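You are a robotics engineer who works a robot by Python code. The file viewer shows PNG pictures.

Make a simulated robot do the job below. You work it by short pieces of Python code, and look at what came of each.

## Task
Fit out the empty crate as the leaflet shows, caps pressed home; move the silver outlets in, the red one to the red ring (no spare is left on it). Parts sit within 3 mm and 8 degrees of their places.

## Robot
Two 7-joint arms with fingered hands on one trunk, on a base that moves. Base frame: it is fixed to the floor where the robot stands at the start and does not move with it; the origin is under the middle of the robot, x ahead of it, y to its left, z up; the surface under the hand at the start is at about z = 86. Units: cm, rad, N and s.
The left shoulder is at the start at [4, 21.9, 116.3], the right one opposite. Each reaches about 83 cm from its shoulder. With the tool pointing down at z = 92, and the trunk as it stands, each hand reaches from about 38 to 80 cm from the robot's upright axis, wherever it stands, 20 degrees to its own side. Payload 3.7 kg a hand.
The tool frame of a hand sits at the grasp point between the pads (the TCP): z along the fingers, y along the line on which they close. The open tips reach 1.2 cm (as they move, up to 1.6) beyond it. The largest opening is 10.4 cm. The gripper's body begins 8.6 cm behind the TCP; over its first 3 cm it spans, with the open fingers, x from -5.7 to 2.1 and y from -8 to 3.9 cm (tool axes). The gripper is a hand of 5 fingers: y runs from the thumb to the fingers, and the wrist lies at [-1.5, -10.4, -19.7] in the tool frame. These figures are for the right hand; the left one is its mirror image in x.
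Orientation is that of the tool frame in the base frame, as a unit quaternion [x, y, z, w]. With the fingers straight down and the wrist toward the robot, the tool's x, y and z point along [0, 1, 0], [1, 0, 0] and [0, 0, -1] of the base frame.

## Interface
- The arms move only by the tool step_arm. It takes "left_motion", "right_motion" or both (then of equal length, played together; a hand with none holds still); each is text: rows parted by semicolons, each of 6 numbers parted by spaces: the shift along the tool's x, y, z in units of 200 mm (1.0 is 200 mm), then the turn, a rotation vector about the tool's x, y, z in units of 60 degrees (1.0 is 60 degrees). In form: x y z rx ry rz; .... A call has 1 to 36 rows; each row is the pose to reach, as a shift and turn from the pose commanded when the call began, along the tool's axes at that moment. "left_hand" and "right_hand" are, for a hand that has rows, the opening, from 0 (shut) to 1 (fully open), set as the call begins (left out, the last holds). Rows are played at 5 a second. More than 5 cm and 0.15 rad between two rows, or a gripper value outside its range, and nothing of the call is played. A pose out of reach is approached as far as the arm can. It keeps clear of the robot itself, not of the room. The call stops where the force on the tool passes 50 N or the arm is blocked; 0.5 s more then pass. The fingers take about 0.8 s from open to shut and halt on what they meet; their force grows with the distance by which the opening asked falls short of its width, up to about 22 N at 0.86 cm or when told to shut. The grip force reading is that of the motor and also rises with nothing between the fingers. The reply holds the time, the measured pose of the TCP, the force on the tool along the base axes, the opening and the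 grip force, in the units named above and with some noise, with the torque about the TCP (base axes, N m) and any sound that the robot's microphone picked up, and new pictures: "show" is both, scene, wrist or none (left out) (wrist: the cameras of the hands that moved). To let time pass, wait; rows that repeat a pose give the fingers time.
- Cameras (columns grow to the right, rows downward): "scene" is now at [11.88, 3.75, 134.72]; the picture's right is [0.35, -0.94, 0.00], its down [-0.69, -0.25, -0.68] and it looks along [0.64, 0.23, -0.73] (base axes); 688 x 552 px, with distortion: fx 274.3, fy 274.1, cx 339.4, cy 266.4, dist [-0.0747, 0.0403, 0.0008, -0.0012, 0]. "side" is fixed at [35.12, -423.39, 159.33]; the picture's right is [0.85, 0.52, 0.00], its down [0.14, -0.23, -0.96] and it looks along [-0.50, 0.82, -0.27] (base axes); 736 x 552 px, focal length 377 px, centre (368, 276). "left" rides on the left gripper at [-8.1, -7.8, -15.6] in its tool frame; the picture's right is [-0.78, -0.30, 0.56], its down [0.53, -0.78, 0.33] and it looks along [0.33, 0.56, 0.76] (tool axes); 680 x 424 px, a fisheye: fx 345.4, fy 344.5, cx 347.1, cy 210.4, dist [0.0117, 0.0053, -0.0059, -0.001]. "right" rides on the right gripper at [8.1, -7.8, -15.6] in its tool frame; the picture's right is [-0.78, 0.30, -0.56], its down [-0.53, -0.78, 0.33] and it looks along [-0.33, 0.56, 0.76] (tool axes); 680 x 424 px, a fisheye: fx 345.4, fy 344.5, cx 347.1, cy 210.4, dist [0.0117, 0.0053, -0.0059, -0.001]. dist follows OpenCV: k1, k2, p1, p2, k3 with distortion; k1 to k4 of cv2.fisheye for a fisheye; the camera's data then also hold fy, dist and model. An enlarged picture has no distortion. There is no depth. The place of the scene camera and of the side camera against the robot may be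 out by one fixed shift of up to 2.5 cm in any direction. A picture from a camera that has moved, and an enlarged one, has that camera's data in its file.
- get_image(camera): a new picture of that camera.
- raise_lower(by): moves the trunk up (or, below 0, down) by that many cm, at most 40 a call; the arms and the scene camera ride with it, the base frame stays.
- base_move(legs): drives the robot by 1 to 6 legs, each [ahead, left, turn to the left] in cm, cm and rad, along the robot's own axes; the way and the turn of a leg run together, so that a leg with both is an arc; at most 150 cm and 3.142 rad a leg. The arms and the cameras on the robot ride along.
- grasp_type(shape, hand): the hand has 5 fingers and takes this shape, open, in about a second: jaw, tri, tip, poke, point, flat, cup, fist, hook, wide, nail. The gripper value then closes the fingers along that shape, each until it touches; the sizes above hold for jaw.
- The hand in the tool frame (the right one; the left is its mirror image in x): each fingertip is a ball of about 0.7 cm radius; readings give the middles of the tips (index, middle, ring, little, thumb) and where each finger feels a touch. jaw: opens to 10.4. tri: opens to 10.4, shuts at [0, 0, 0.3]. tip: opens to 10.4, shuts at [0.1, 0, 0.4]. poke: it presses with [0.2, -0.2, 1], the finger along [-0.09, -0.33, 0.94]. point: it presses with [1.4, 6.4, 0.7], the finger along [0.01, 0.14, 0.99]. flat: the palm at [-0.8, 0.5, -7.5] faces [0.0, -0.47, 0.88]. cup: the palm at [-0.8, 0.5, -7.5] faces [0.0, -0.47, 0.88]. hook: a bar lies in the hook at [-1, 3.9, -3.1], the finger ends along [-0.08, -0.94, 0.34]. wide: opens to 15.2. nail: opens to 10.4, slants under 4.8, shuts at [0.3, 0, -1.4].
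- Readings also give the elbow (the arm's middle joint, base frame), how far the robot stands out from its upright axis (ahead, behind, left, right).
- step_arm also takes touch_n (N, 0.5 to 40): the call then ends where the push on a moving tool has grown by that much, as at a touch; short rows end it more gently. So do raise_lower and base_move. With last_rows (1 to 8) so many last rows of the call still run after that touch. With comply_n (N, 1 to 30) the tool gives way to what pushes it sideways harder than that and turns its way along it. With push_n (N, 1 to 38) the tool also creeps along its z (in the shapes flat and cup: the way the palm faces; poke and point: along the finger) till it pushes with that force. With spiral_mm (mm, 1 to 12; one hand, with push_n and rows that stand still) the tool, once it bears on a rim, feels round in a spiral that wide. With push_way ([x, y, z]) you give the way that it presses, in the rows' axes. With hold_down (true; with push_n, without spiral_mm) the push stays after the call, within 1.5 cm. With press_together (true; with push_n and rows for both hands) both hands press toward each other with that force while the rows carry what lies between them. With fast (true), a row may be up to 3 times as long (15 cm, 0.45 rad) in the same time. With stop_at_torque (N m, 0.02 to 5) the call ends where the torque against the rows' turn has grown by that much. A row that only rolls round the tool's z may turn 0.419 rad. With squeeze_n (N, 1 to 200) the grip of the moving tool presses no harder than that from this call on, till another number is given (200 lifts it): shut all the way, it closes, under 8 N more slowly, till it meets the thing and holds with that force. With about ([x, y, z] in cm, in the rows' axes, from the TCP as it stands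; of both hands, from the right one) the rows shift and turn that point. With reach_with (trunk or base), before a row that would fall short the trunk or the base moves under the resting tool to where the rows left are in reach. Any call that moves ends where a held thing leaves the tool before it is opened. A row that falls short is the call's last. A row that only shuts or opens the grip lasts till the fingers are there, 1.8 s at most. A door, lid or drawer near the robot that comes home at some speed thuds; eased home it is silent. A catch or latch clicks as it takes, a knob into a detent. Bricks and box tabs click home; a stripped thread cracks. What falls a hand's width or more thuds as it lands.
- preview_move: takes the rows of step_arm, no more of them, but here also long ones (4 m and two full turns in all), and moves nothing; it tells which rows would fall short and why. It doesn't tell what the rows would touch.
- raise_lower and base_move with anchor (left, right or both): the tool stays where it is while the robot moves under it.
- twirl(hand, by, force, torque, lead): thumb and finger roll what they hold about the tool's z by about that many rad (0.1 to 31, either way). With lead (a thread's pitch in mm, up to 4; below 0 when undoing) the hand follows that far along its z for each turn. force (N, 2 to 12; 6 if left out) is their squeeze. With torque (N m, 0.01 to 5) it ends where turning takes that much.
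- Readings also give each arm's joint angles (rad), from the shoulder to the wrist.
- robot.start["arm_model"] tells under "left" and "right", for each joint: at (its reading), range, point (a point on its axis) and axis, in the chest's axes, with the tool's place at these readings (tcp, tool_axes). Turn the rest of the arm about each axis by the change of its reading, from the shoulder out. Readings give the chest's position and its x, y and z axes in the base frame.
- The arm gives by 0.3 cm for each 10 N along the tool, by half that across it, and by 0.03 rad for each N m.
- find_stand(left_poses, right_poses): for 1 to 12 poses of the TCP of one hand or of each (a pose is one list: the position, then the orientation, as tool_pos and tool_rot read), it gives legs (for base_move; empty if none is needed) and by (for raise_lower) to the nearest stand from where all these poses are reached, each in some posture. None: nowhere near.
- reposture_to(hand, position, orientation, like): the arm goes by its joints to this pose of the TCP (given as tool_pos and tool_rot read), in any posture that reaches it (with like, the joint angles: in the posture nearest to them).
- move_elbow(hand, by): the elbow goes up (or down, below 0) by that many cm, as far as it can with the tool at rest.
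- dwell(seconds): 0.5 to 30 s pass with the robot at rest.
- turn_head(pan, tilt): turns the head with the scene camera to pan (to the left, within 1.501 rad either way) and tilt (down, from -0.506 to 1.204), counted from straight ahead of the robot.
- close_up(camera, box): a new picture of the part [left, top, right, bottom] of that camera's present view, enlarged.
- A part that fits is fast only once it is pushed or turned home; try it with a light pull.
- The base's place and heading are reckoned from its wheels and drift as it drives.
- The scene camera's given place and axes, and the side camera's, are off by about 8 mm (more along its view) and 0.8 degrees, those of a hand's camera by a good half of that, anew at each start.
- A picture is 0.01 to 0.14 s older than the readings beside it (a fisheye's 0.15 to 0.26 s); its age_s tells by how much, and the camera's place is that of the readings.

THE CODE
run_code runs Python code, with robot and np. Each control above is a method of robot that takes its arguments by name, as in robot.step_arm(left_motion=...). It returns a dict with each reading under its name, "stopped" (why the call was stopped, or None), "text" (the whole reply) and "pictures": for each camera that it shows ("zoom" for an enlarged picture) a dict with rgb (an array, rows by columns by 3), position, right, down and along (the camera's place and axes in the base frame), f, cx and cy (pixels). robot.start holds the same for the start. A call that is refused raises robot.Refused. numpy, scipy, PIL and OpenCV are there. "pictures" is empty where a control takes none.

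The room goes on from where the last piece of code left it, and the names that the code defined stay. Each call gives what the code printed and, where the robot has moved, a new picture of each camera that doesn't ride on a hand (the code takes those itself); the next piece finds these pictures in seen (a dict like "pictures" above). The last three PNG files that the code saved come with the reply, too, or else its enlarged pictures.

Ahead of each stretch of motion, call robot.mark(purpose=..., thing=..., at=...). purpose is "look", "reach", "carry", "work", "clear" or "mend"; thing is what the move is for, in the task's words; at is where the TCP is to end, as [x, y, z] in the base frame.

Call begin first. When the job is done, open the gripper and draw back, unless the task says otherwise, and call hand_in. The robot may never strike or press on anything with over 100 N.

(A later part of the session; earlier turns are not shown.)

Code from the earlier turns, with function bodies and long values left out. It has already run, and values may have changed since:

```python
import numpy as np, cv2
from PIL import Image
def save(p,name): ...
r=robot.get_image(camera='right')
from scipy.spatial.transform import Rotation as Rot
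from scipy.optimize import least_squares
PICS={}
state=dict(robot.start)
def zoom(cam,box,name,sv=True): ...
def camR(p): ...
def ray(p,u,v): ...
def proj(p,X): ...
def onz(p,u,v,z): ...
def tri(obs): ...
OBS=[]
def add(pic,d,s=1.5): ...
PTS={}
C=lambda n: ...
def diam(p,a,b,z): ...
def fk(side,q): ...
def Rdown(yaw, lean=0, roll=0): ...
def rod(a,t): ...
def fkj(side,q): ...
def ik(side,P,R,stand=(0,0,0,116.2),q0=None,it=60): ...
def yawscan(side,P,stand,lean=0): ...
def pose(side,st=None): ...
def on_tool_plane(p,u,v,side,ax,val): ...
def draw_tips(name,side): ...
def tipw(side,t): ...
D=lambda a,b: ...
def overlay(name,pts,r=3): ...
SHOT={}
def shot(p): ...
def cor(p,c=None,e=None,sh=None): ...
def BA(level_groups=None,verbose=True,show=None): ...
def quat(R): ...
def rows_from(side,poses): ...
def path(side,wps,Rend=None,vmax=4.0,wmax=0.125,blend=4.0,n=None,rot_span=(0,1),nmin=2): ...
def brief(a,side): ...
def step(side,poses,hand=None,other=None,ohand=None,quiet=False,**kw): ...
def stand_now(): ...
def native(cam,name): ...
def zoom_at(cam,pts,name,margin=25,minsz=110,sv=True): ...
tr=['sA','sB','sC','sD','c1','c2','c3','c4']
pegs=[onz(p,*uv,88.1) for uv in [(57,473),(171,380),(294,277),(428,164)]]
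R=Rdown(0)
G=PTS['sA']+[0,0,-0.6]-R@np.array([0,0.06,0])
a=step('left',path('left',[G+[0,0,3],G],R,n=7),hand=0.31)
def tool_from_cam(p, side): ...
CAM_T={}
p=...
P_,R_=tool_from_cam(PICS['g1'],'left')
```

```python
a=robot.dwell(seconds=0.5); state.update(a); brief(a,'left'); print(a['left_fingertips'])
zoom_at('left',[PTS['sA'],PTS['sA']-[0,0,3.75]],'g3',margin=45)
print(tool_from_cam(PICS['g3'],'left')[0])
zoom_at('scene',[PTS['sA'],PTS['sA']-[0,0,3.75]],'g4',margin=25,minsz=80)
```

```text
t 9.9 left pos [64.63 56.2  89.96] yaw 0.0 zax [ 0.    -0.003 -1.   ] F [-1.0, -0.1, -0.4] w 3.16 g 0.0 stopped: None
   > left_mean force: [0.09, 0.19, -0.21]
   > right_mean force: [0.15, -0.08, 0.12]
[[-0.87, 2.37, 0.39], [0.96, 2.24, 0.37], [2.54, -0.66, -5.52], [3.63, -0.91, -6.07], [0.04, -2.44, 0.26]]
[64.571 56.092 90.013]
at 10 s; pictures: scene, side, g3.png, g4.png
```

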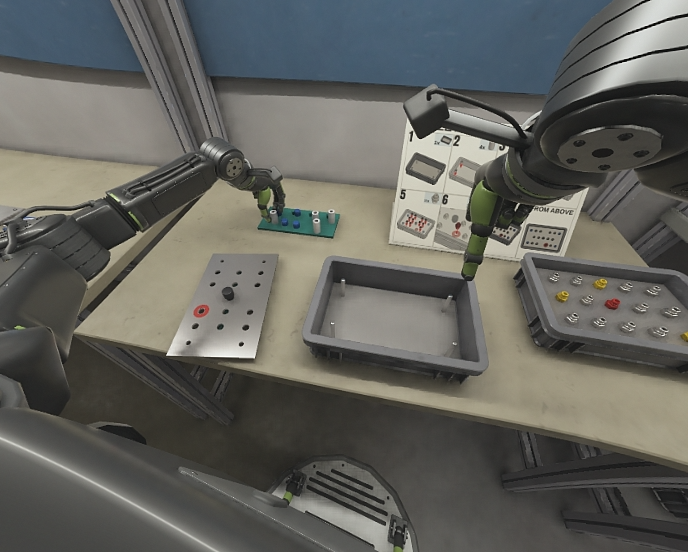

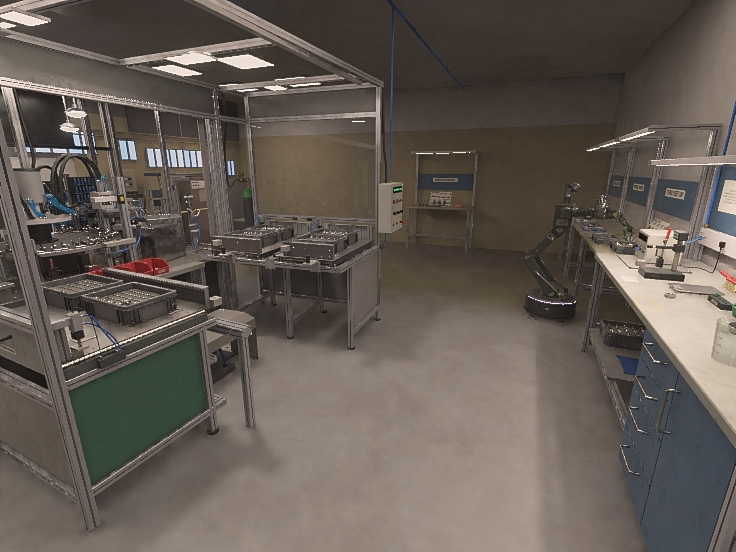

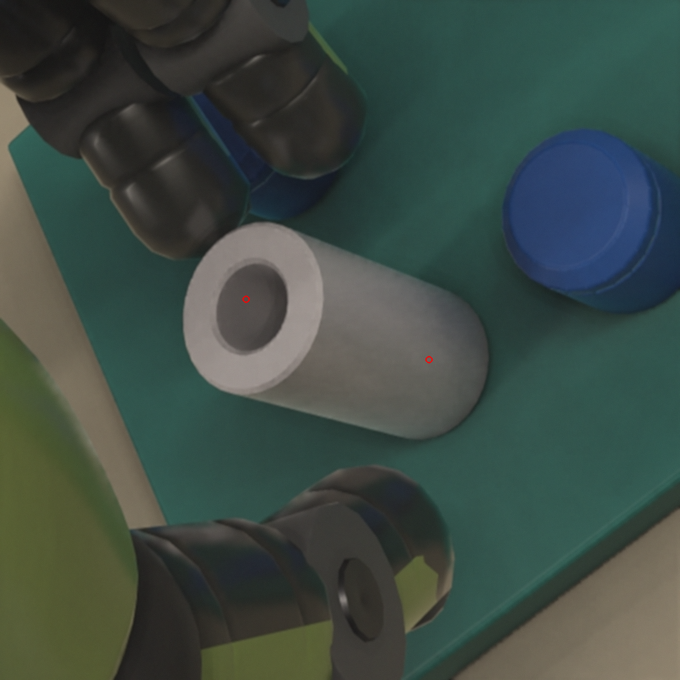

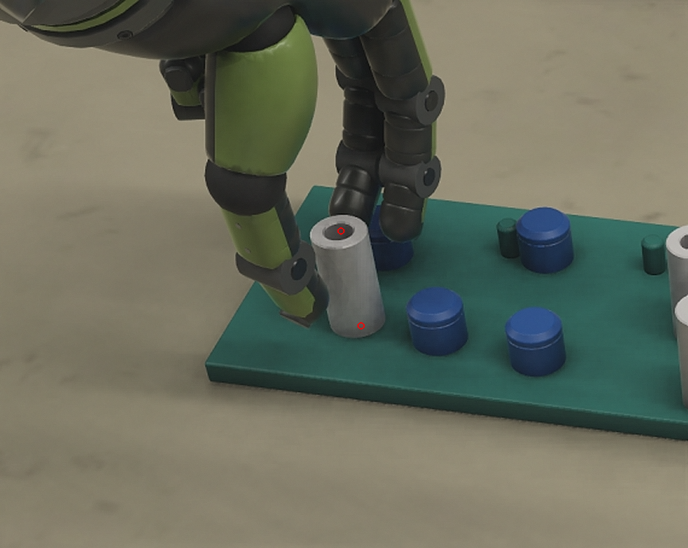

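```python
OBS[:]=[o if o[0]!='l2_tray' else o[:4]+(4.0,) for o in OBS]
add('g3',{'sA':(252.5,308),'c3':(577,210),'tBL':(10,146)},2)
add('g4',{'sA':(338,232.5),'c3':(436,300),'c4':(534,319.5),'c2':(543,219),'tBL':(312,186),'tFL':(207,365)},1.5)
s=BA(show=tr+['BL','BR','FL','FR','tBR']); print(SHOT[shot(PICS['g3'])],SHOT[shot(PICS['g4'])])
def in_tool(name,side,u,v,zt):
    p=C(name); P_,R_=tool_from_cam(PICS[name],side); o,d=ray(p,u,v); o=R_.T@(o-P_); d=R_.T@d; return o+d*(zt-o[2])/d[2]
P_,R_=tool_from_cam(PICS['g3'],'left'); print('sA in tool',R_.T@(PTS['sA']-P_))
for zt in (0.2,0.38): print([in_tool('g3','left',*uv,zt) for uv in [(300,112),(181,193),(372,545)]])
pa=C('g4')
for n,uv,x in [('idxPIP',(431,99),-1.7),('idxDIP',(428,178),-1.6),('thumbIP',(298,270),-0.9),('thumbMP',(247,182),0)]: print(n,on_tool_plane(pa,*uv,'left',0,x))
```

```text
rms 0.4263347607699724 worst [(('r1_tray', 'tFR'), np.float64(1.9)), (('r_src', 'o13'), np.float64(1.8)), (('r_crate', 'BL'), np.float64(1.4)), (('l_tray', 'tFR'), np.float64(1.4))] fix [ 0.757 -0.068  1.223  0.46  -0.557  0.423  0.151 -0.578  0.87  -0.9   -0.34   0.017 -0.6    0.211] ep [ 0.153 -0.051  0.009  0.    -0.     0.002]
scene [ 2.063  1.487 -0.634] [-0.016  0.262  0.042] [0.101 0.091 0.084] [0.086 0.085 0.097]
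left [ 0.378 -0.311  0.074] [-0.34   0.093 -0.288] [0.055 0.057 0.086] [0.084 0.078 0.1  ]
right [-0.144 -0.103  0.025] [-0.731 -0.126 -0.342] [0.076 0.077 0.091] [0.128 0.119 0.094]
BL [47.825 30.355 92.197] [0.065 0.061 0.094]
BR [51.127  9.626 92.206] [0.081 0.063 0.095]
FL [37.943 28.809 92.223] [0.064 0.066 0.095]
FR [41.25   8.067 92.219] [0.082 0.067 0.097]
c1 [68.292 56.872 88.624] [0.101 0.085 0.115]
c2 [70.017 51.782 88.628] [0.1   0.076 0.115]
c3 [64.886 53.107 88.632] [0.078 0.067 0.113]
c4 [65.127 49.726 88.623] [0.09  0.072 0.114]
sA [64.85  56.142 90.596] [0.08  0.075 0.108]
sB [68.284 45.408 90.605] [0.088 0.067 0.108]
sC [65.231 43.769 90.607] [0.082 0.064 0.107]
sD [70.334 41.638 90.609] [0.09  0.065 0.108]
tBR [74.677 40.832 86.893] [0.111 0.073 0.119]
[-0.017 -0.024  0.002  0.    -0.    -0.   ] [ 0.004  0.     0.    -0.     0.     0.   ]
sA in tool [ 0.048  0.278 -0.584]
[array([-0.831,  2.479,  0.2  ]), array([0.96 , 2.434, 0.2  ]), array([-0.013, -2.246,  0.2  ])]
[array([-0.743,  2.592,  0.38 ]), array([1.07 , 2.548, 0.38 ]), array([ 0.086, -2.187,  0.38 ])]
idxPIP [-1.7    4.134 -3.419]
idxDIP [-1.6    3.342 -0.955]
thumbIP [-0.9   -3.315 -1.836]
thumbMP [ 0.    -3.524 -4.9  ]
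at 10 s; pictures: none, as the robot has not moved
```

```python
def hold(side,n=1,**kw):
    args={side+'_motion':'; '.join(['0 0 0 0 0 0']*n)}
    if 'hand' in kw: args[side+'_hand']=float(kw.pop('hand'))
    a=robot.step_arm(**args,**kw); state.update(a); brief(a,side); return a
a=hold('left',1,hand=0,squeeze_n=7); print(a['left_fingertips'])
zoom_at('left',[PTS['sA'],PTS['sA']-[0,0,3.75]],'g5',margin=45)
```

```text
t 11.2 left pos [64.63 56.21 89.96] yaw -0.0 zax [-0.001 -0.001 -1.   ] F [0.4, -0.6, -0.5] w 1.11 g 6.4 stopped: None
   > left_mean force: [-0.08, -0.14, 0.27]
   > left_touch: [[-0.47, 0.68, 0.31], [0.59, 0.77, 0.47], -, -, [0.1, -0.94, 0.27]]
   > right_mean force: [0.13, 0.08, 0.04]
   > left joints allow a turn about the tool's z of: [1.047, -1.92]
[[-0.9, 1.09, 0.35], [0.91, 1.08, 0.39], [2.48, -0.67, -5.65], [3.57, -0.8, -6.38], [-0.05, -1.49, 0.32]]
at 11 s; pictures: scene, side, g5.png
```

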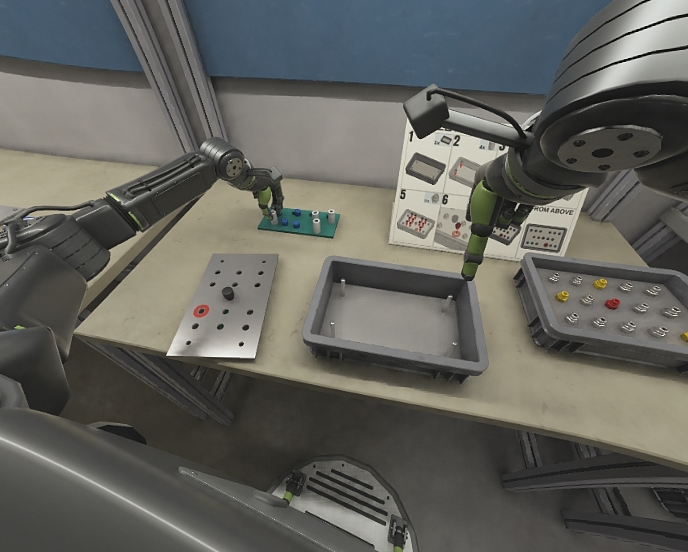

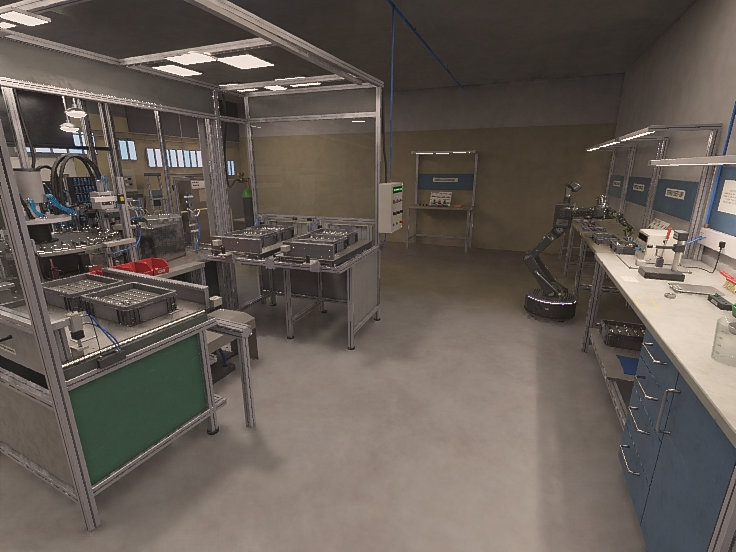

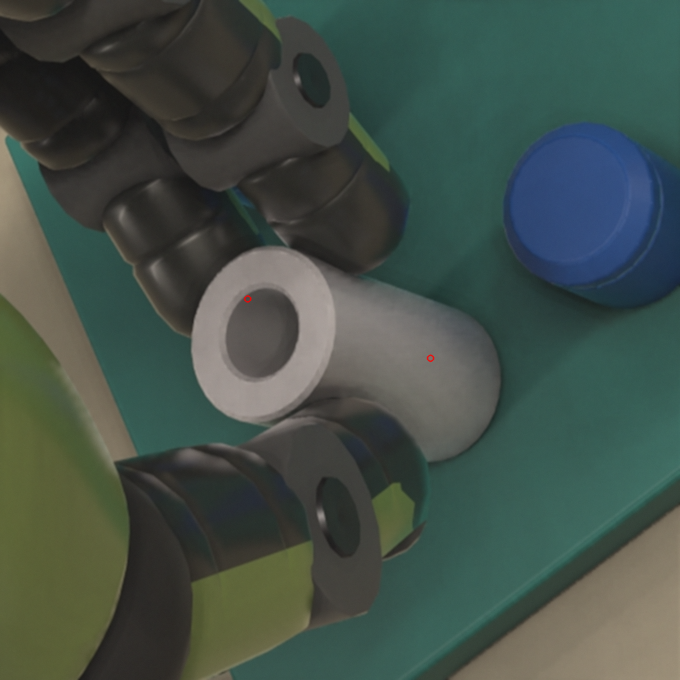

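```python
def carry(side,target,R,zc,settle=2,hand=None,blend=4.0,rot_span=(0.12,0.9),check=True,other=None,vmax=4.0,**kw):
    P0,_=pose(side); target=np.array(target,float)
    wps=[[P0[0],P0[1],zc],[target[0],target[1],zc],target]
    if zc-P0[2]<0.3: wps=wps[1:]
    ps=path(side,wps,R,blend=blend,rot_span=rot_span,vmax=vmax); ps=ps+[ps[-1]]*settle
    if check:
        t=robot.preview_move(**{side+'_motion':rows_from(side,ps)})['text']
        if not t.startswith('every row is in reach'): print(t); return None
    if other is not None: kw['other']=other(len(ps))
    return step(side,ps,hand=hand,**kw)
print(in_tool('g5','left',263,333,-0.6))
R=Rdown(-33); T=PTS['FL']+[0,0,4.3]
robot.mark(purpose='carry',thing='spacer',at=[37.9,28.8,91.0])
a=carry('left',T,R,99.5)
if a:
    print(a['left_joint angles'],a['left_elbow'],a['left_fingertips'],a.get('left_touch'))
    P,Rm=pose('left')
    pts=[PTS['FL'],P+Rm@[0,0,3.15],P+Rm@[0,0,-0.6]]
    zoom_at('left',pts,'h1',margin=35); zoom_at('right',pts,'h2',margin=35); zoom_at('scene',pts,'h3',margin=25,minsz=90)
```

```text
[-0.03  -0.156 -0.6  ]
t 15.0 left pos [38.09 28.7  96.48] yaw -32.9 zax [-0.002  0.004 -1.   ] F [0.0, 0.1, 0.2] w 1.04 g 6.9 stopped: None
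   > left_mean force: [0.53, -0.21, -0.57]
   > left_touch: [[-0.55, 0.64, 0.38], [0.45, 0.72, 0.5], -, -, [0.08, -0.83, 0.33]]
   > right_mean force: [-0.05, 0.3, -0.01]
   > left joints allow a turn about the tool's z of: [4.014, 0.0]
[1.143, 0.901, -1.114, 2.505, 0.984, -1.461, 0.913] [26.94, 63.65, 108.59] [[-0.9, 1.09, 0.35], [0.82, 1.06, 0.42], [2.54, -0.44, -6.62], [3.69, -0.47, -7.09], [-0.09, -1.5, 0.36]] [[-0.55, 0.64, 0.38], [0.45, 0.72, 0.5], None, None, [0.08, -0.83, 0.33]]
at 15 s; pictures: scene, side, h1.png, h2.png, h3.png
```

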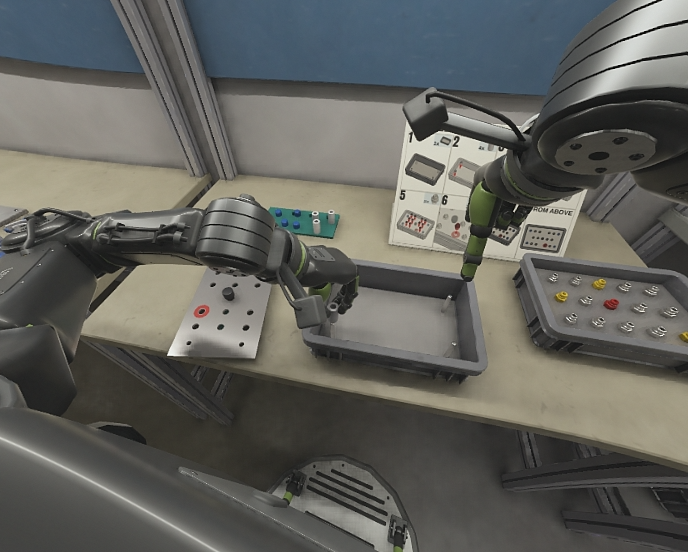

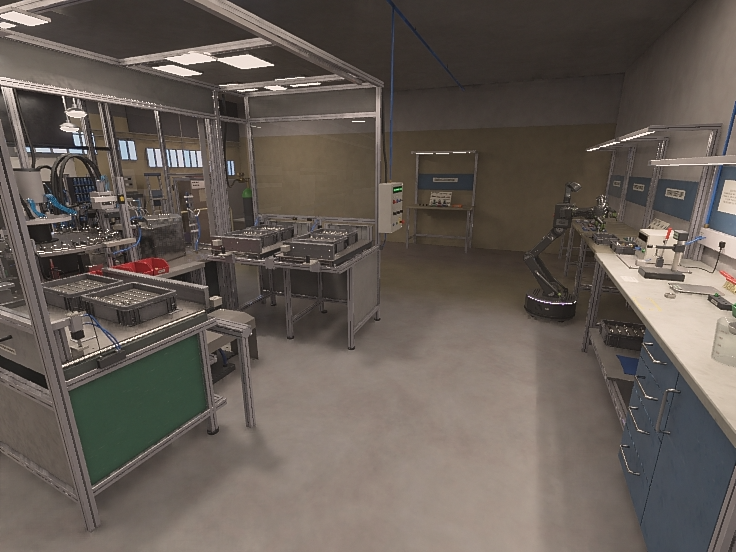

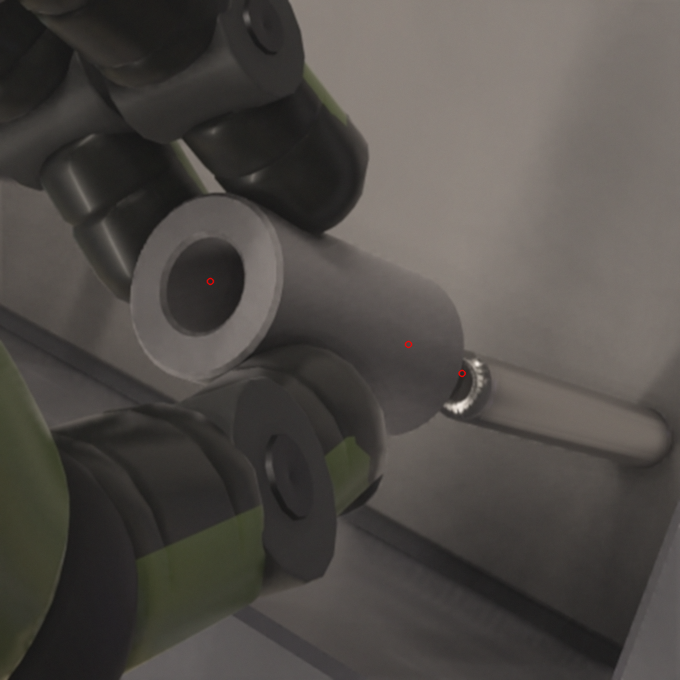

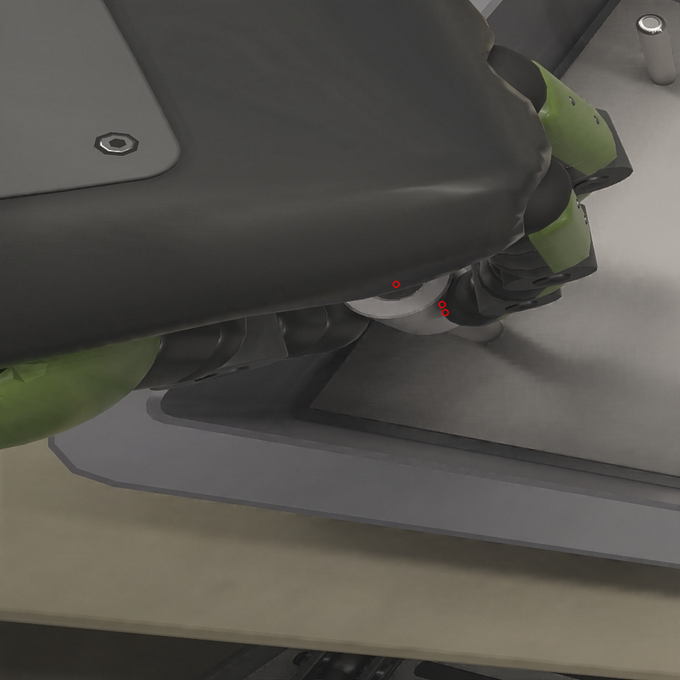

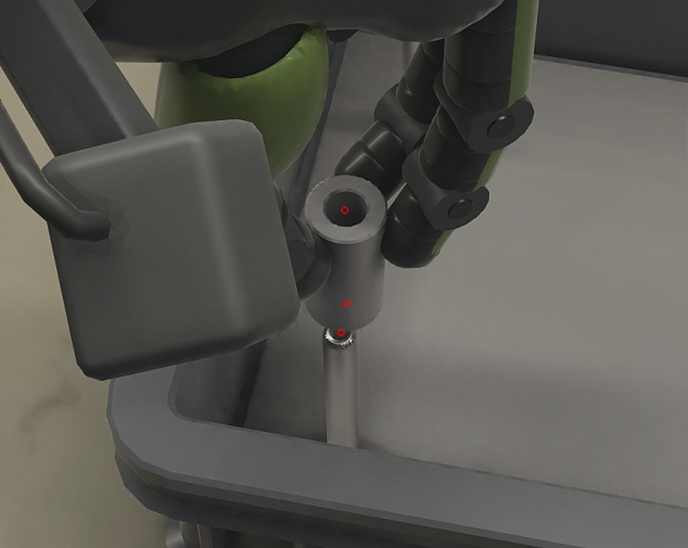

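```python
from scipy.ndimage import map_coordinates, gaussian_filter
def basis(ax):
    ax=ax/np.linalg.norm(ax); a=np.cross(ax,[0.3,1,0.01]); a/=np.linalg.norm(a); return a,np.cross(ax,a),ax
def circ(c,ax,r,th): a,b,_=basis(np.array(ax,float)); return np.array(c)+r*(np.outer(np.cos(th),a)+np.outer(np.sin(th),b))
TH=np.linspace(0,2*np.pi,60,endpoint=False)
def cyl_curves(p,top,ax,r,L,rin=None,toprim=True,bottom=True,sides=(0.05,0.95)):
    """ax points up. returns list of polylines (3D) on the visible outline"""
    a,b,ax=basis(np.array(ax,float)); top=np.array(top); bot=top-ax*L; o=p['position']; out=[]
    if toprim: out.append(circ(top,ax,r,TH))
    if rin: out.append(circ(top,ax,rin,TH[::2]))
    d=o-top; dh=d-ax*(d@ax); D_=np.linalg.norm(dh); t0=np.arctan2(dh@b,dh@a); al=np.arccos(min(1,r/D_))
    if sides:
        for sg in(1,-1):
            e=circ([0,0,0],ax,r,[t0+sg*al])[0]; out.append(top+e-np.outer(np.linspace(*sides,24)*L,ax))
    if bottom: out.append(circ(bot,ax,r,np.linspace(t0-al,t0+al,30)))
    return out
def prep(name,sig=1.2):
    p=PICS[name]
    if 'sm' not in p: p['sm']=[gaussian_filter(np.sqrt(p['rgb'][...,k].astype(float))*16,sig) for k in range(3)]
    return p['sm']
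def edge_fit(names,model,x0,prior=None,rad=(14,8,5,3),thr=0.8,mask=None):
    x=np.array(x0,float); ps={n:C(n) for n in names}
    for rd in rad:
        data={}
        for n in names:
            cs=[proj(ps[n],c) for c in model(ps[n],x)]
            uv=np.vstack(cs); tg=np.vstack([np.gradient(c,axis=0) for c in cs]); nr=np.c_[-tg[:,1],tg[:,0]]; nr/=np.linalg.norm(nr,axis=1)[:,None]+1e-9
            ts=np.arange(-rd,rd+.01,0.25); S_=uv[:,None]+nr[:,None]*ts[None,:,None]
            g=np.sqrt(sum(np.gradient(map_coordinates(ch,[S_[...,1],S_[...,0]],order=1,mode='nearest'),0.25,axis=1)**2 for ch in prep(n))/3)
            k=np.argmax(g*np.exp(-0.5*(ts/(rd*1.0))**2),axis=1); gm=g[np.arange(len(k)),k]
            ok=(gm>thr)&(k>0)&(k<len(ts)-1)
            if mask is not None and n in mask: ok&=mask[n](uv)
            data[n]=(uv+nr*ts[k][:,None],nr,ok)
        def res(y):
            r=[(((np.vstack([proj(ps[n],c) for c in model(ps[n],y)])-data[n][0])*data[n][1]).sum(1))[data[n][2]] for n in names]
            if prior is not None: r.append(prior(y))
            return np.concatenate(r)
        s=least_squares(res,x,loss='cauchy',f_scale=max(0.8,rd/5),x_scale='jac'); x=s.x
    return x,float(np.mean(np.abs(s.fun)<1.2))
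def draw(name,curves,col=(255,0,0),im=None):
    p=C(name); im=p['rgb'].copy() if im is None else im
    for c in curves:
        for u,v in proj(p,c): 
            if abs(u)<5000 and abs(v)<5000: cv2.circle(im,(int(round(u*16)),int(round(v*16))),14,col,-1,cv2.LINE_AA,4)
    return im
def montage(ims,fn):
    H=max(i.shape[0] for i in ims); Image.fromarray(np.hstack([np.pad(i,((0,H-i.shape[0]),(0,0),(0,0))) for i in ims])).save(fn)
axv=lambda y: np.array([y[0],y[1],1.])
P,Rm=tool_from_cam(PICS['h1'],'left')
top0=P+Rm@[0.03,-0.03,-0.6]
msp=lambda p,y: cyl_curves(p,y[:3],axv(y[3:5]),y[5],y[6],rin=y[7])
for names in (['h1'],['h3'],['h1','h3']):
    x,q_=edge_fit(names,msp,np.r_[top0,0,0,0.9,3.75,0.49],prior=lambda y:np.r_[(y[2]-top0[2])/0.01,(y[6]-3.75)/0.01])
    bot=x[:3]-axv(x[3:5])*x[6]; print(names,x,q_,'bot',bot,'tool',Rm.T@(x[:3]-P),Rm.T@(bot-P))
mpin=lambda p,y: cyl_curves(p,[y[0],y[1],PTS['FL'][2]-0.12],[0,0,1],0.4,5.45,toprim=False,bottom=False,sides=(0.1,0.6))+[circ([y[0],y[1],PTS['FL'][2]-0.12],[0,0,1],0.4,TH)]
for names in (['h1'],['h3'],['h1','h3']):
    xp,q_=edge_fit(names,mpin,PTS['FL'][:2]); print(names,xp,q_,PTS['FL'])
montage([draw(n,mpin(C(n),xp),(0,255,0),draw(n,msp(C(n),x))) for n in('h1','h3')],'a.png')
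```

```text
['h1'] [38.146 28.761 97.051  0.006 -0.029  0.889  3.56   0.454] 0.8859060402684564 bot [38.123 28.864 93.49 ] tool [-0.012  0.043 -0.6  ] [ 0.05  -0.027  2.961]
['h3'] [38.142 28.703 97.051 -0.019 -0.03   0.877  3.75   0.46 ] 0.8502994011976048 bot [38.214 28.817 93.301] tool [-0.063  0.071 -0.6  ] [0.059 0.074 3.15 ]
['h1', 'h3'] [38.425 28.84  96.667 -0.009 -0.029  0.906  3.751  0.465] 0.7427652733118971 bot [38.457 28.95  92.916] tool [ 0.205  0.235 -0.216] [0.302 0.206 3.536]
['h1'] [38.09  28.982] 0.8470588235294118 [37.943 28.809 92.223]
['h3'] [38.136 28.935] 0.7528089887640449 [37.943 28.809 92.223]
['h1', 'h3'] [38.098 28.982] 0.6358381502890174 [37.943 28.809 92.223]
at 15 s; pictures: a.png
```

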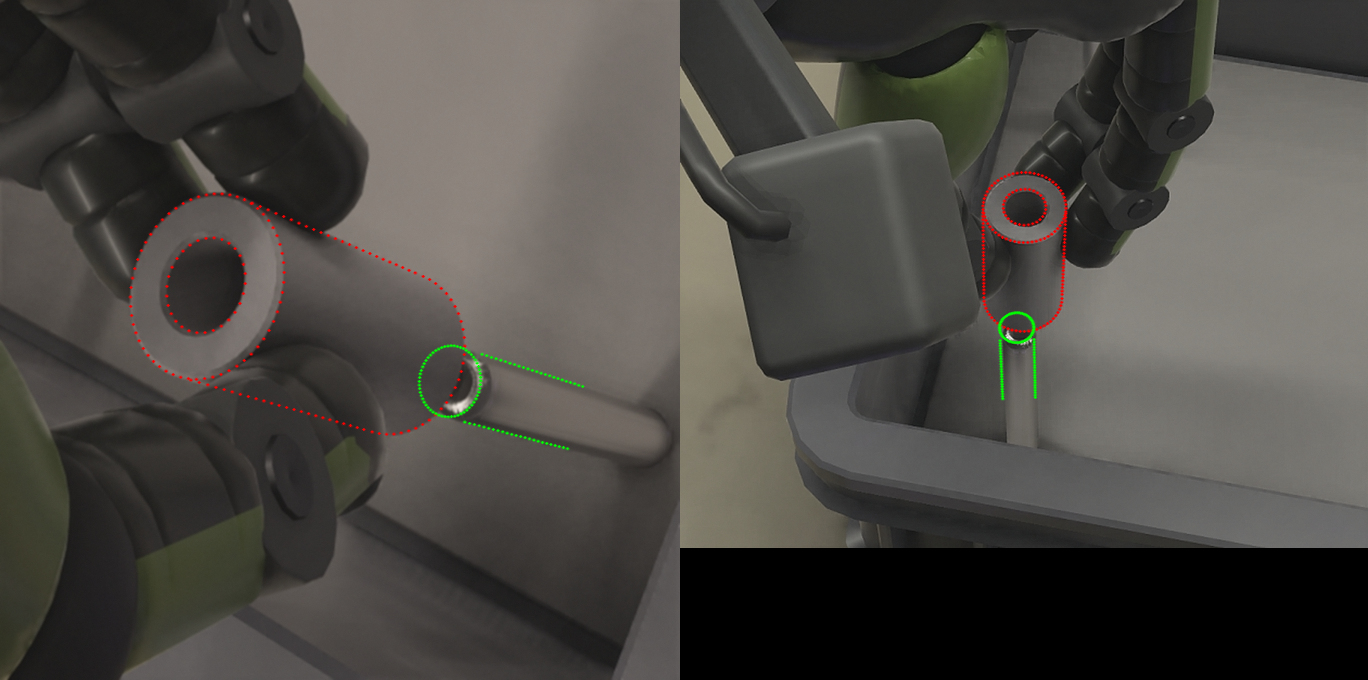

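```python
def pin_curves(p,x,y,zt,zb,r=0.4,rt=0.26,ch=0.14,base=True):
    o=p['position']; t0=np.arctan2(o[1]-y,o[0]-x); f=lambda rr,z,th: np.c_[x+rr*np.cos(th),y+rr*np.sin(th),np.full(len(th),z)]
    out=[f(r,zt-ch,t0+np.linspace(-1.2,1.2,20)),f(rt,zt,t0+np.linspace(-1.2,1.2,20))]
    for sg in(1,-1):
        th=t0+sg*np.pi/2; out.append(np.c_[np.full(24,x+r*np.cos(th)),np.full(24,y+r*np.sin(th)),np.linspace(zt-0.5,zb+0.3,24)])
    if base: out.append(f(r,zb,t0+np.linspace(-1.4,1.4,20)))
    return out
print(onz(C('h1'),460,385,92.08),onz(C('h1'),643,436,86.65),onz(C('h3'),340,334,92.2))
mp=lambda p,y: pin_curves(p,y[0],y[1],92.22,y[2],y[3],y[4])
xp,q_=edge_fit(['h1'],mp,[38.0,28.95,86.65,0.4,0.26],rad=(6,4,3)); print(xp,q_)
mp3=lambda p,y: pin_curves(p,y[0],y[1],92.22,89,0.4,0.26,base=False)
xq,q_=edge_fit(['h3'],mp3,[37.97,28.86],rad=(4,3)); print(xq,q_)
A=draw('h1',mp(C('h1'),xp),(0,255,0))[300:500,400:680]; B=draw('h3',mp3(C('h3'),xq),(0,255,0))[290:420,290:400]
montage([cv2.resize(A,None,fx=3,fy=3,interpolation=cv2.INTER_CUBIC),cv2.resize(B,None,fx=4.5,fy=4.5,interpolation=cv2.INTER_CUBIC)],'a.png')
```

```text
[37.963 28.955 92.08 ] [38.113 28.976 86.65 ] [37.903 28.81  92.2  ]
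[37.966 28.946 86.914  0.396  0.226] 0.8773584905660378
[37.983 28.863] 0.6823529411764706
at 15 s; pictures: a.png
```

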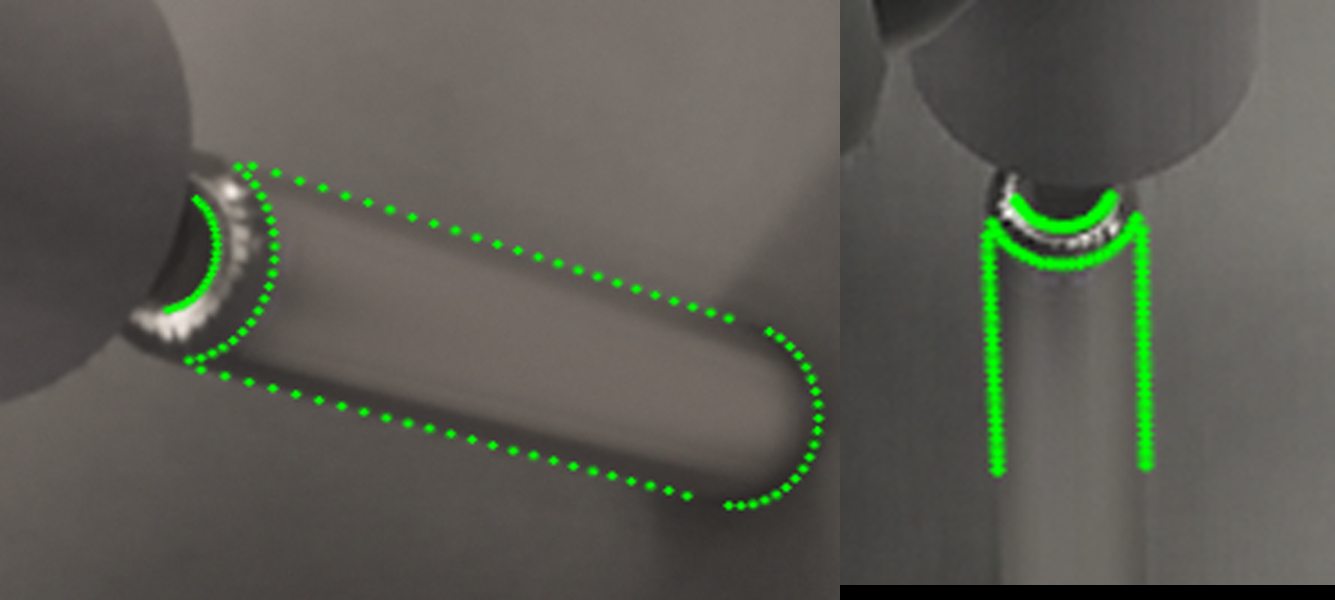

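```python
def line(side,pts,R=None):
    P0,R0=pose(side); return [(np.array(p,float),R0 if R is None else R) for p in pts]
P,Rm=pose('left'); d=np.array([-0.14,0.07,0])
zs=[96.1,95.7,95.3,94.85,94.4,93.9,93.4,92.9,92.4,91.9,91.4,90.9,90.45]
a=step('left',line('left',[[P[0]+d[0],P[1]+d[1],z] for z in zs]),touch_n=3)
print(a.get('left_touch'))
zoom_at('scene',[PTS['FL'],PTS['FL']-[0,0,5.4]],'h4',margin=25,minsz=90)
```

```text
t 18.0 left pos [37.95 28.79 90.56] yaw -32.9 zax [-0.002  0.004 -1.   ] F [-0.6, 1.1, 0.8] w 1.02 g 7.3 stopped: None
   > left_touch: [[-0.53, 0.54, 0.35], [0.54, 0.73, 0.44], -, -, [0.1, -0.87, 0.3]]
   > left joints allow a turn about the tool's z of: [4.014, -0.698]
[[-0.53, 0.54, 0.35], [0.54, 0.73, 0.44], None, None, [0.1, -0.87, 0.3]]
at 18 s; pictures: scene, side, h4.png
```

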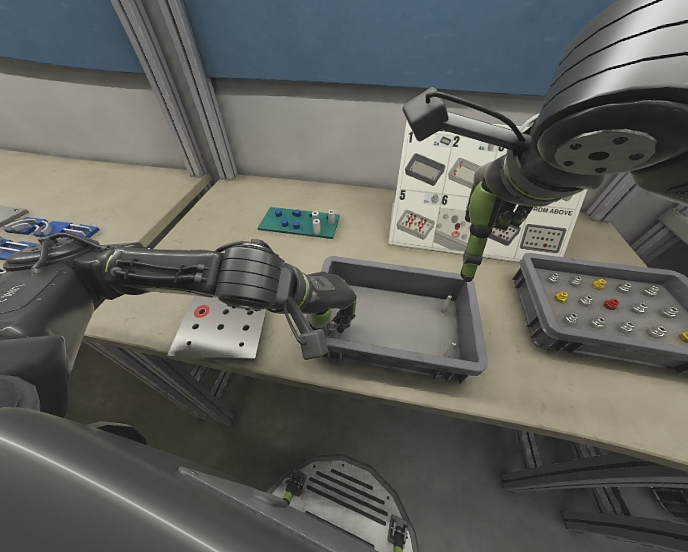

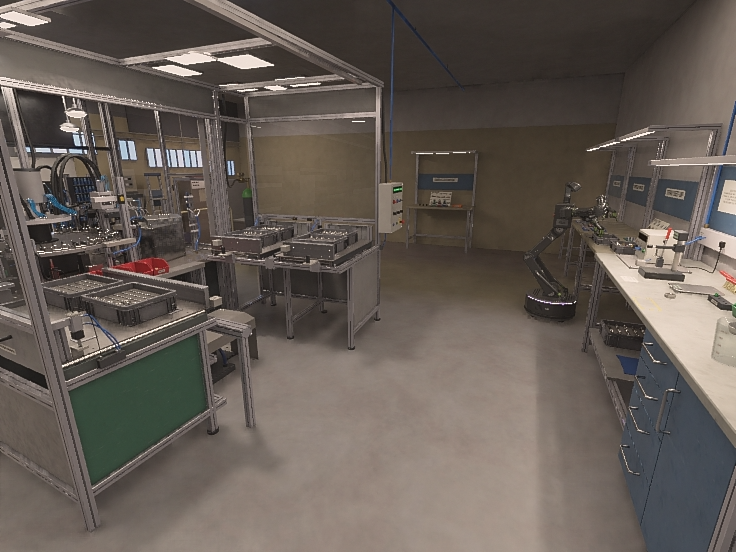

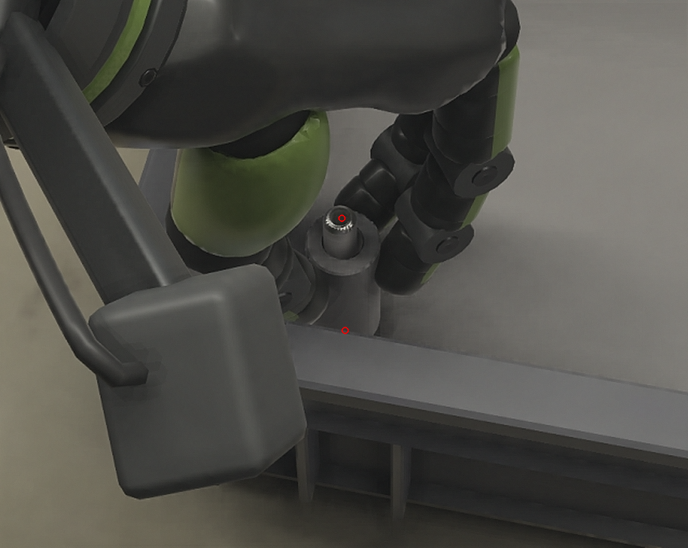

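```python
CP={}; CLOG={'left':[],'right':[]}
def refresh(side):
    p=native(side,'cur_'+side); CP[side]=tool_from_cam(p,side)
    P_=np.array(state[side+'_tool_pos']); R_=Rot.from_quat(state[side+'_tool_rot']).as_matrix()
    CLOG[side].append(np.r_[CP[side][1].T@(CP[side][0]-P_),Rot.from_matrix(R_.T@CP[side][1]).as_rotvec()])
def pose(side,st=None):
    if st is not None: return np.array(st[side+'_tool_pos'],float),Rot.from_quat(st[side+'_tool_rot']).as_matrix()
    if CP.get(side+'_t')!=state['time']: refresh(side); CP[side+'_t']=state['time']
    return CP[side][0].copy(),CP[side][1].copy()
def release(side,op,zup,thing,pre=2,shift=(0,0)):
    P,R=pose(side); T=np.array([P[0]+shift[0],P[1]+shift[1],zup])
    robot.mark(purpose='clear',thing=thing,at=[float(x) for x in T])
    return step(side,[(P,R)]*pre+path(side,[T],R,vmax=2.5),hand=op)
a=release('left',0.19,95.5,'spacer')
GOFF=np.array([0,-0.05,0])
R=Rdown(-50); G=PTS['sC']+[0,0,-0.6]-R@GOFF
robot.mark(purpose='reach',thing='spacer',at=[float(x) for x in G])
a=carry('left',G,R,97.5,settle=2,hand=0.28,rot_span=(0,0.75),blend=5)
print(G)
zoom_at('left',[PTS['sC'],PTS['sC']-[0,0,3.75]],'g1',margin=45)
zoom_at('scene',[PTS['FL'],PTS['BL'],PTS['BL']-[0,0,5.4]],'h4',margin=25,minsz=90)
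print(np.array(CLOG['left']))
```

```text
t 20.5 left pos [38.002 28.738 95.345] yaw -33.0 zax [-0.     0.001 -1.   ] F [0.3, -0.1, -0.3] w 2.11 g 0.1 stopped: None
   > left joints allow a turn about the tool's z of: [4.014, 0.0]
t 24.0 left pos [65.392 43.867 90.125] yaw -50.0 zax [-0.001  0.001 -1.   ] F [-0.5, 1.3, -0.6] w 2.95 g 0.0 stopped: None
   > left_mean force: [-0.27, -0.28, -0.35]
   > right_mean force: [0.12, 0.04, 0.06]
   > left joints allow a turn about the tool's z of: [0.524, -2.793]
[65.263 43.731 90.007]
[[-0.045  0.003  0.041 -0.001  0.002  0.002]
 [-0.053 -0.059 -0.065 -0.003 -0.001  0.002]
 [ 0.105 -0.013  0.045 -0.001  0.001  0.003]]
at 24 s; pictures: scene, side, g1.png, h4.png
```

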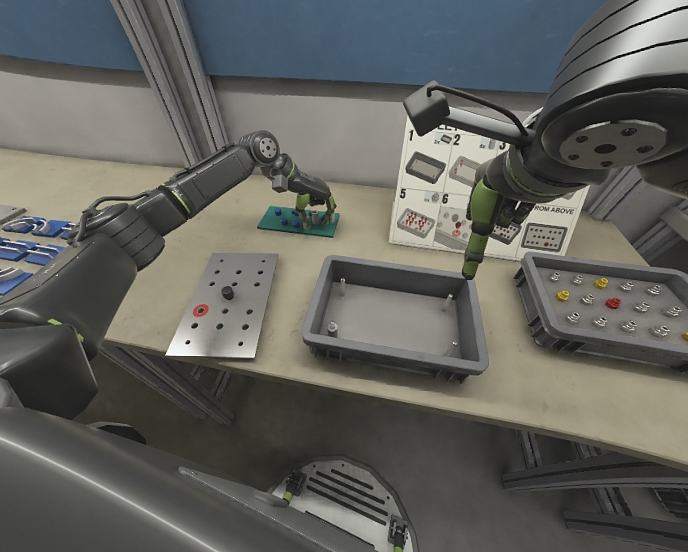

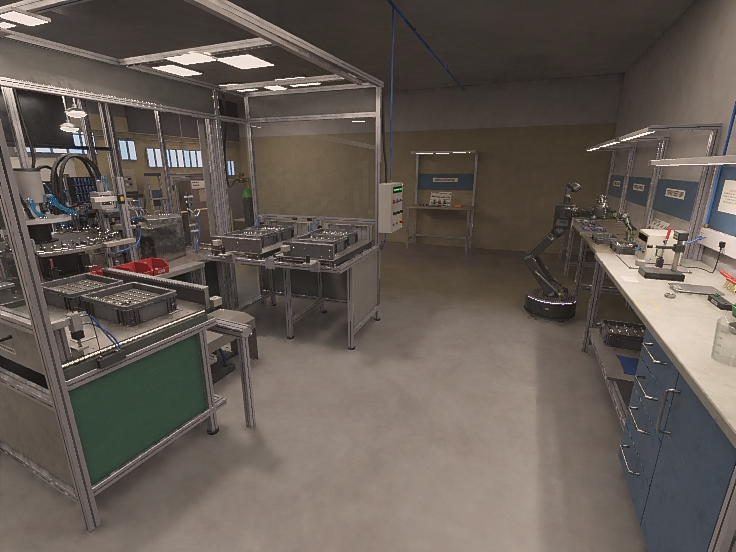

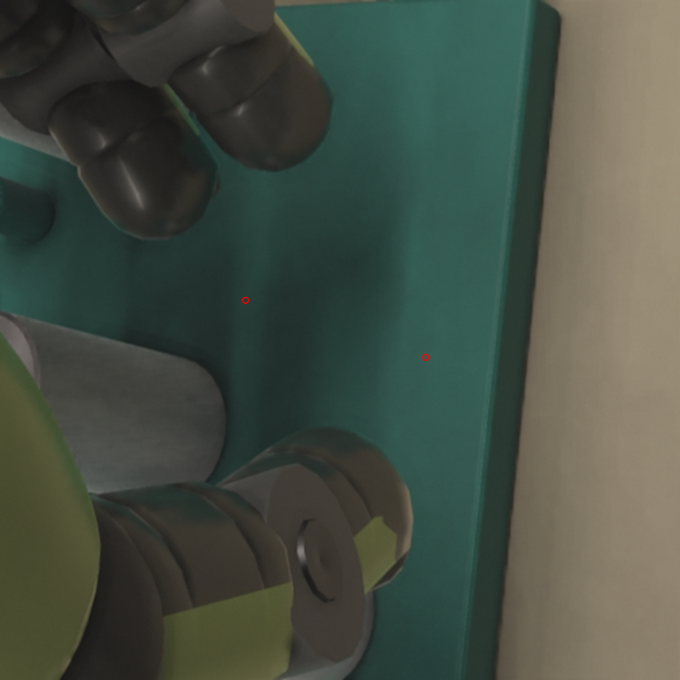

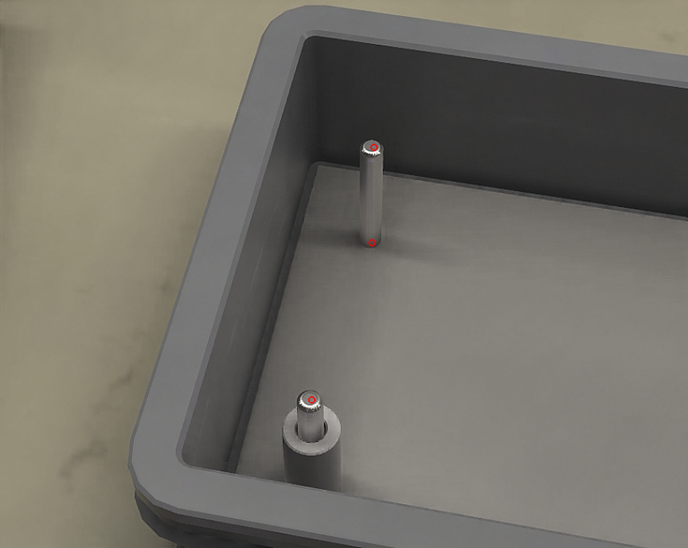

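```python
zoom_at('scene',[PTS['sC'],PTS['sC']-[0,0,3.75]],'a',margin=25,minsz=90)
save(native('left','n'),'b.png')
zoom_at('right',[PTS['sC'],PTS['sC']-[0,0,3.75]],'c',margin=35)
```

```text
at 24 s; pictures: a.png, b.png, c.png
```

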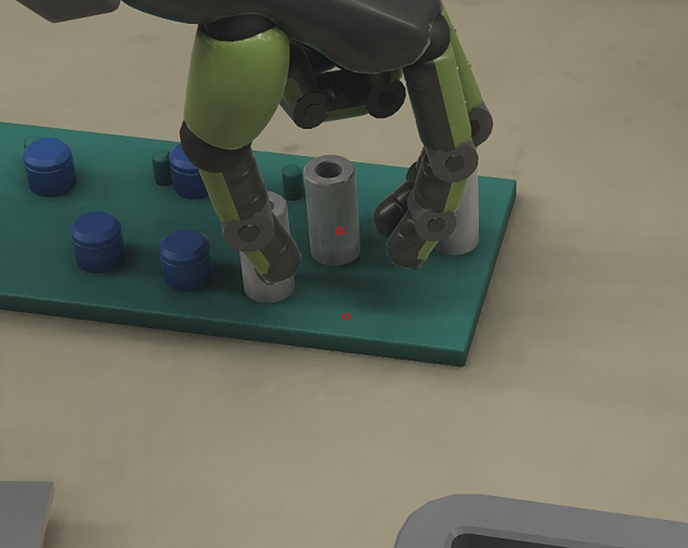

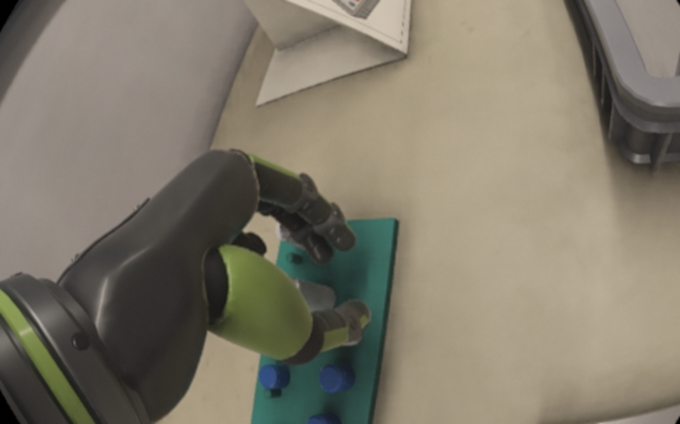

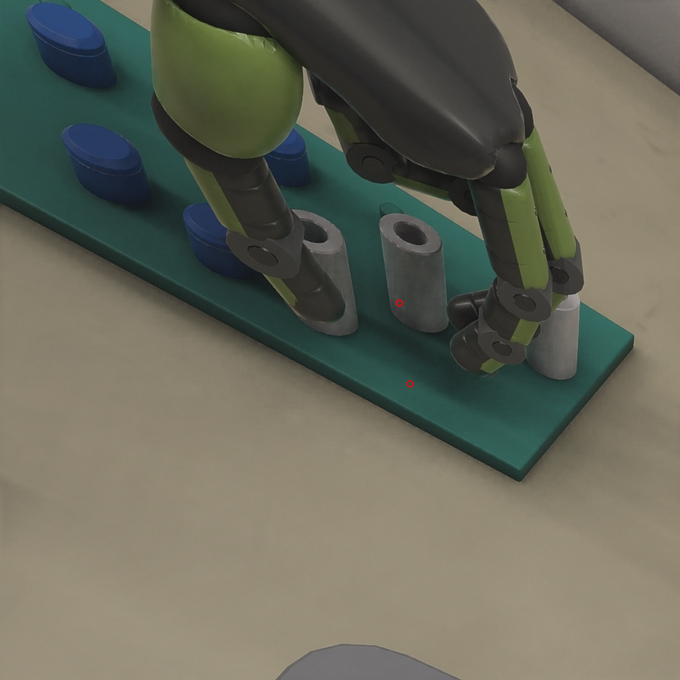

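```python
sv=dict(CP); CP['left']=(np.array([38.002,28.738,95.345]),Rdown(-33))
for p_,R_ in path('left',[[38,28.74,97.5],[G[0],G[1],97.5],G],Rdown(-50),blend=5,rot_span=(0,0.75)): print(p_-G)
CP.update(sv)
pa,pc=C('a'),C('c')
print('sB',tri([(pa,329,168.5),(pc,410,233)]),PTS['sB'])
print('sC',tri([(pa,264,204),(pc,312,231)]), onz(pa,268,287,86.87), onz(pc,328,317,86.87))
print('sD base',onz(pa,457,240,86.87),PTS['sD'])
print('tFR',tri([(pa,465,354),(pc,519,469)]),PTS['tFR'],'c4',onz(pa,185,241,88.62),PTS['c4'],'c3',onz(pa,96,223,88.62),PTS['c3'])
P,Rm=pose('left'); print(P+np.array(state['left_fingertips'])@Rm.T); print(state['left_joint angles'],state['left_elbow'])
```

```text
[-27.243 -14.982   6.159]
[-25.739 -14.153   7.237]
[-23.013 -12.654   7.492]
[-19.83  -10.904   7.493]
[-16.585  -9.119   7.493]
[-13.34   -7.335   7.493]
[-10.094  -5.55    7.493]
[-6.849 -3.766  7.493]
[-3.606 -1.983  7.444]
[-0.829 -0.456  5.892]
[-0.015 -0.008  2.959]
[0.    0.    0.822]
[0. 0. 0.]
sB (array([67.877, 45.275, 90.958]), [0.0045645497453848365, 0.004564549745362977]) [68.284 45.408 90.605]
sC (array([65.213, 46.52 , 91.019]), [0.019949296212737257, 0.01994929621272882]) [65.727 46.981 86.87 ] [65.597 46.953 86.87 ]
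sD base [70.561 41.635 86.87 ] [70.334 41.638 90.609]
tFR (array([64.655, 39.128, 87.059]), [0.09552243249331649, 0.09552243249333185]) [64.835 39.135 86.886] c4 [65.122 49.736 88.62 ] [65.127 49.726 88.623] c3 [64.951 53.147 88.62 ] [64.886 53.107 88.632]
[[66.138 41.793 89.742]
 [67.368 42.692 89.802]
 [66.833 45.992 95.706]
 [67.619 46.767 96.366]
 [63.946 45.5   89.867]]
[1.187, 0.714, -1.033, 1.108, 1.553, -1.143, -0.637] [31.03, 59.38, 107.74]
at 24 s; pictures: none, as the robot has not moved
```

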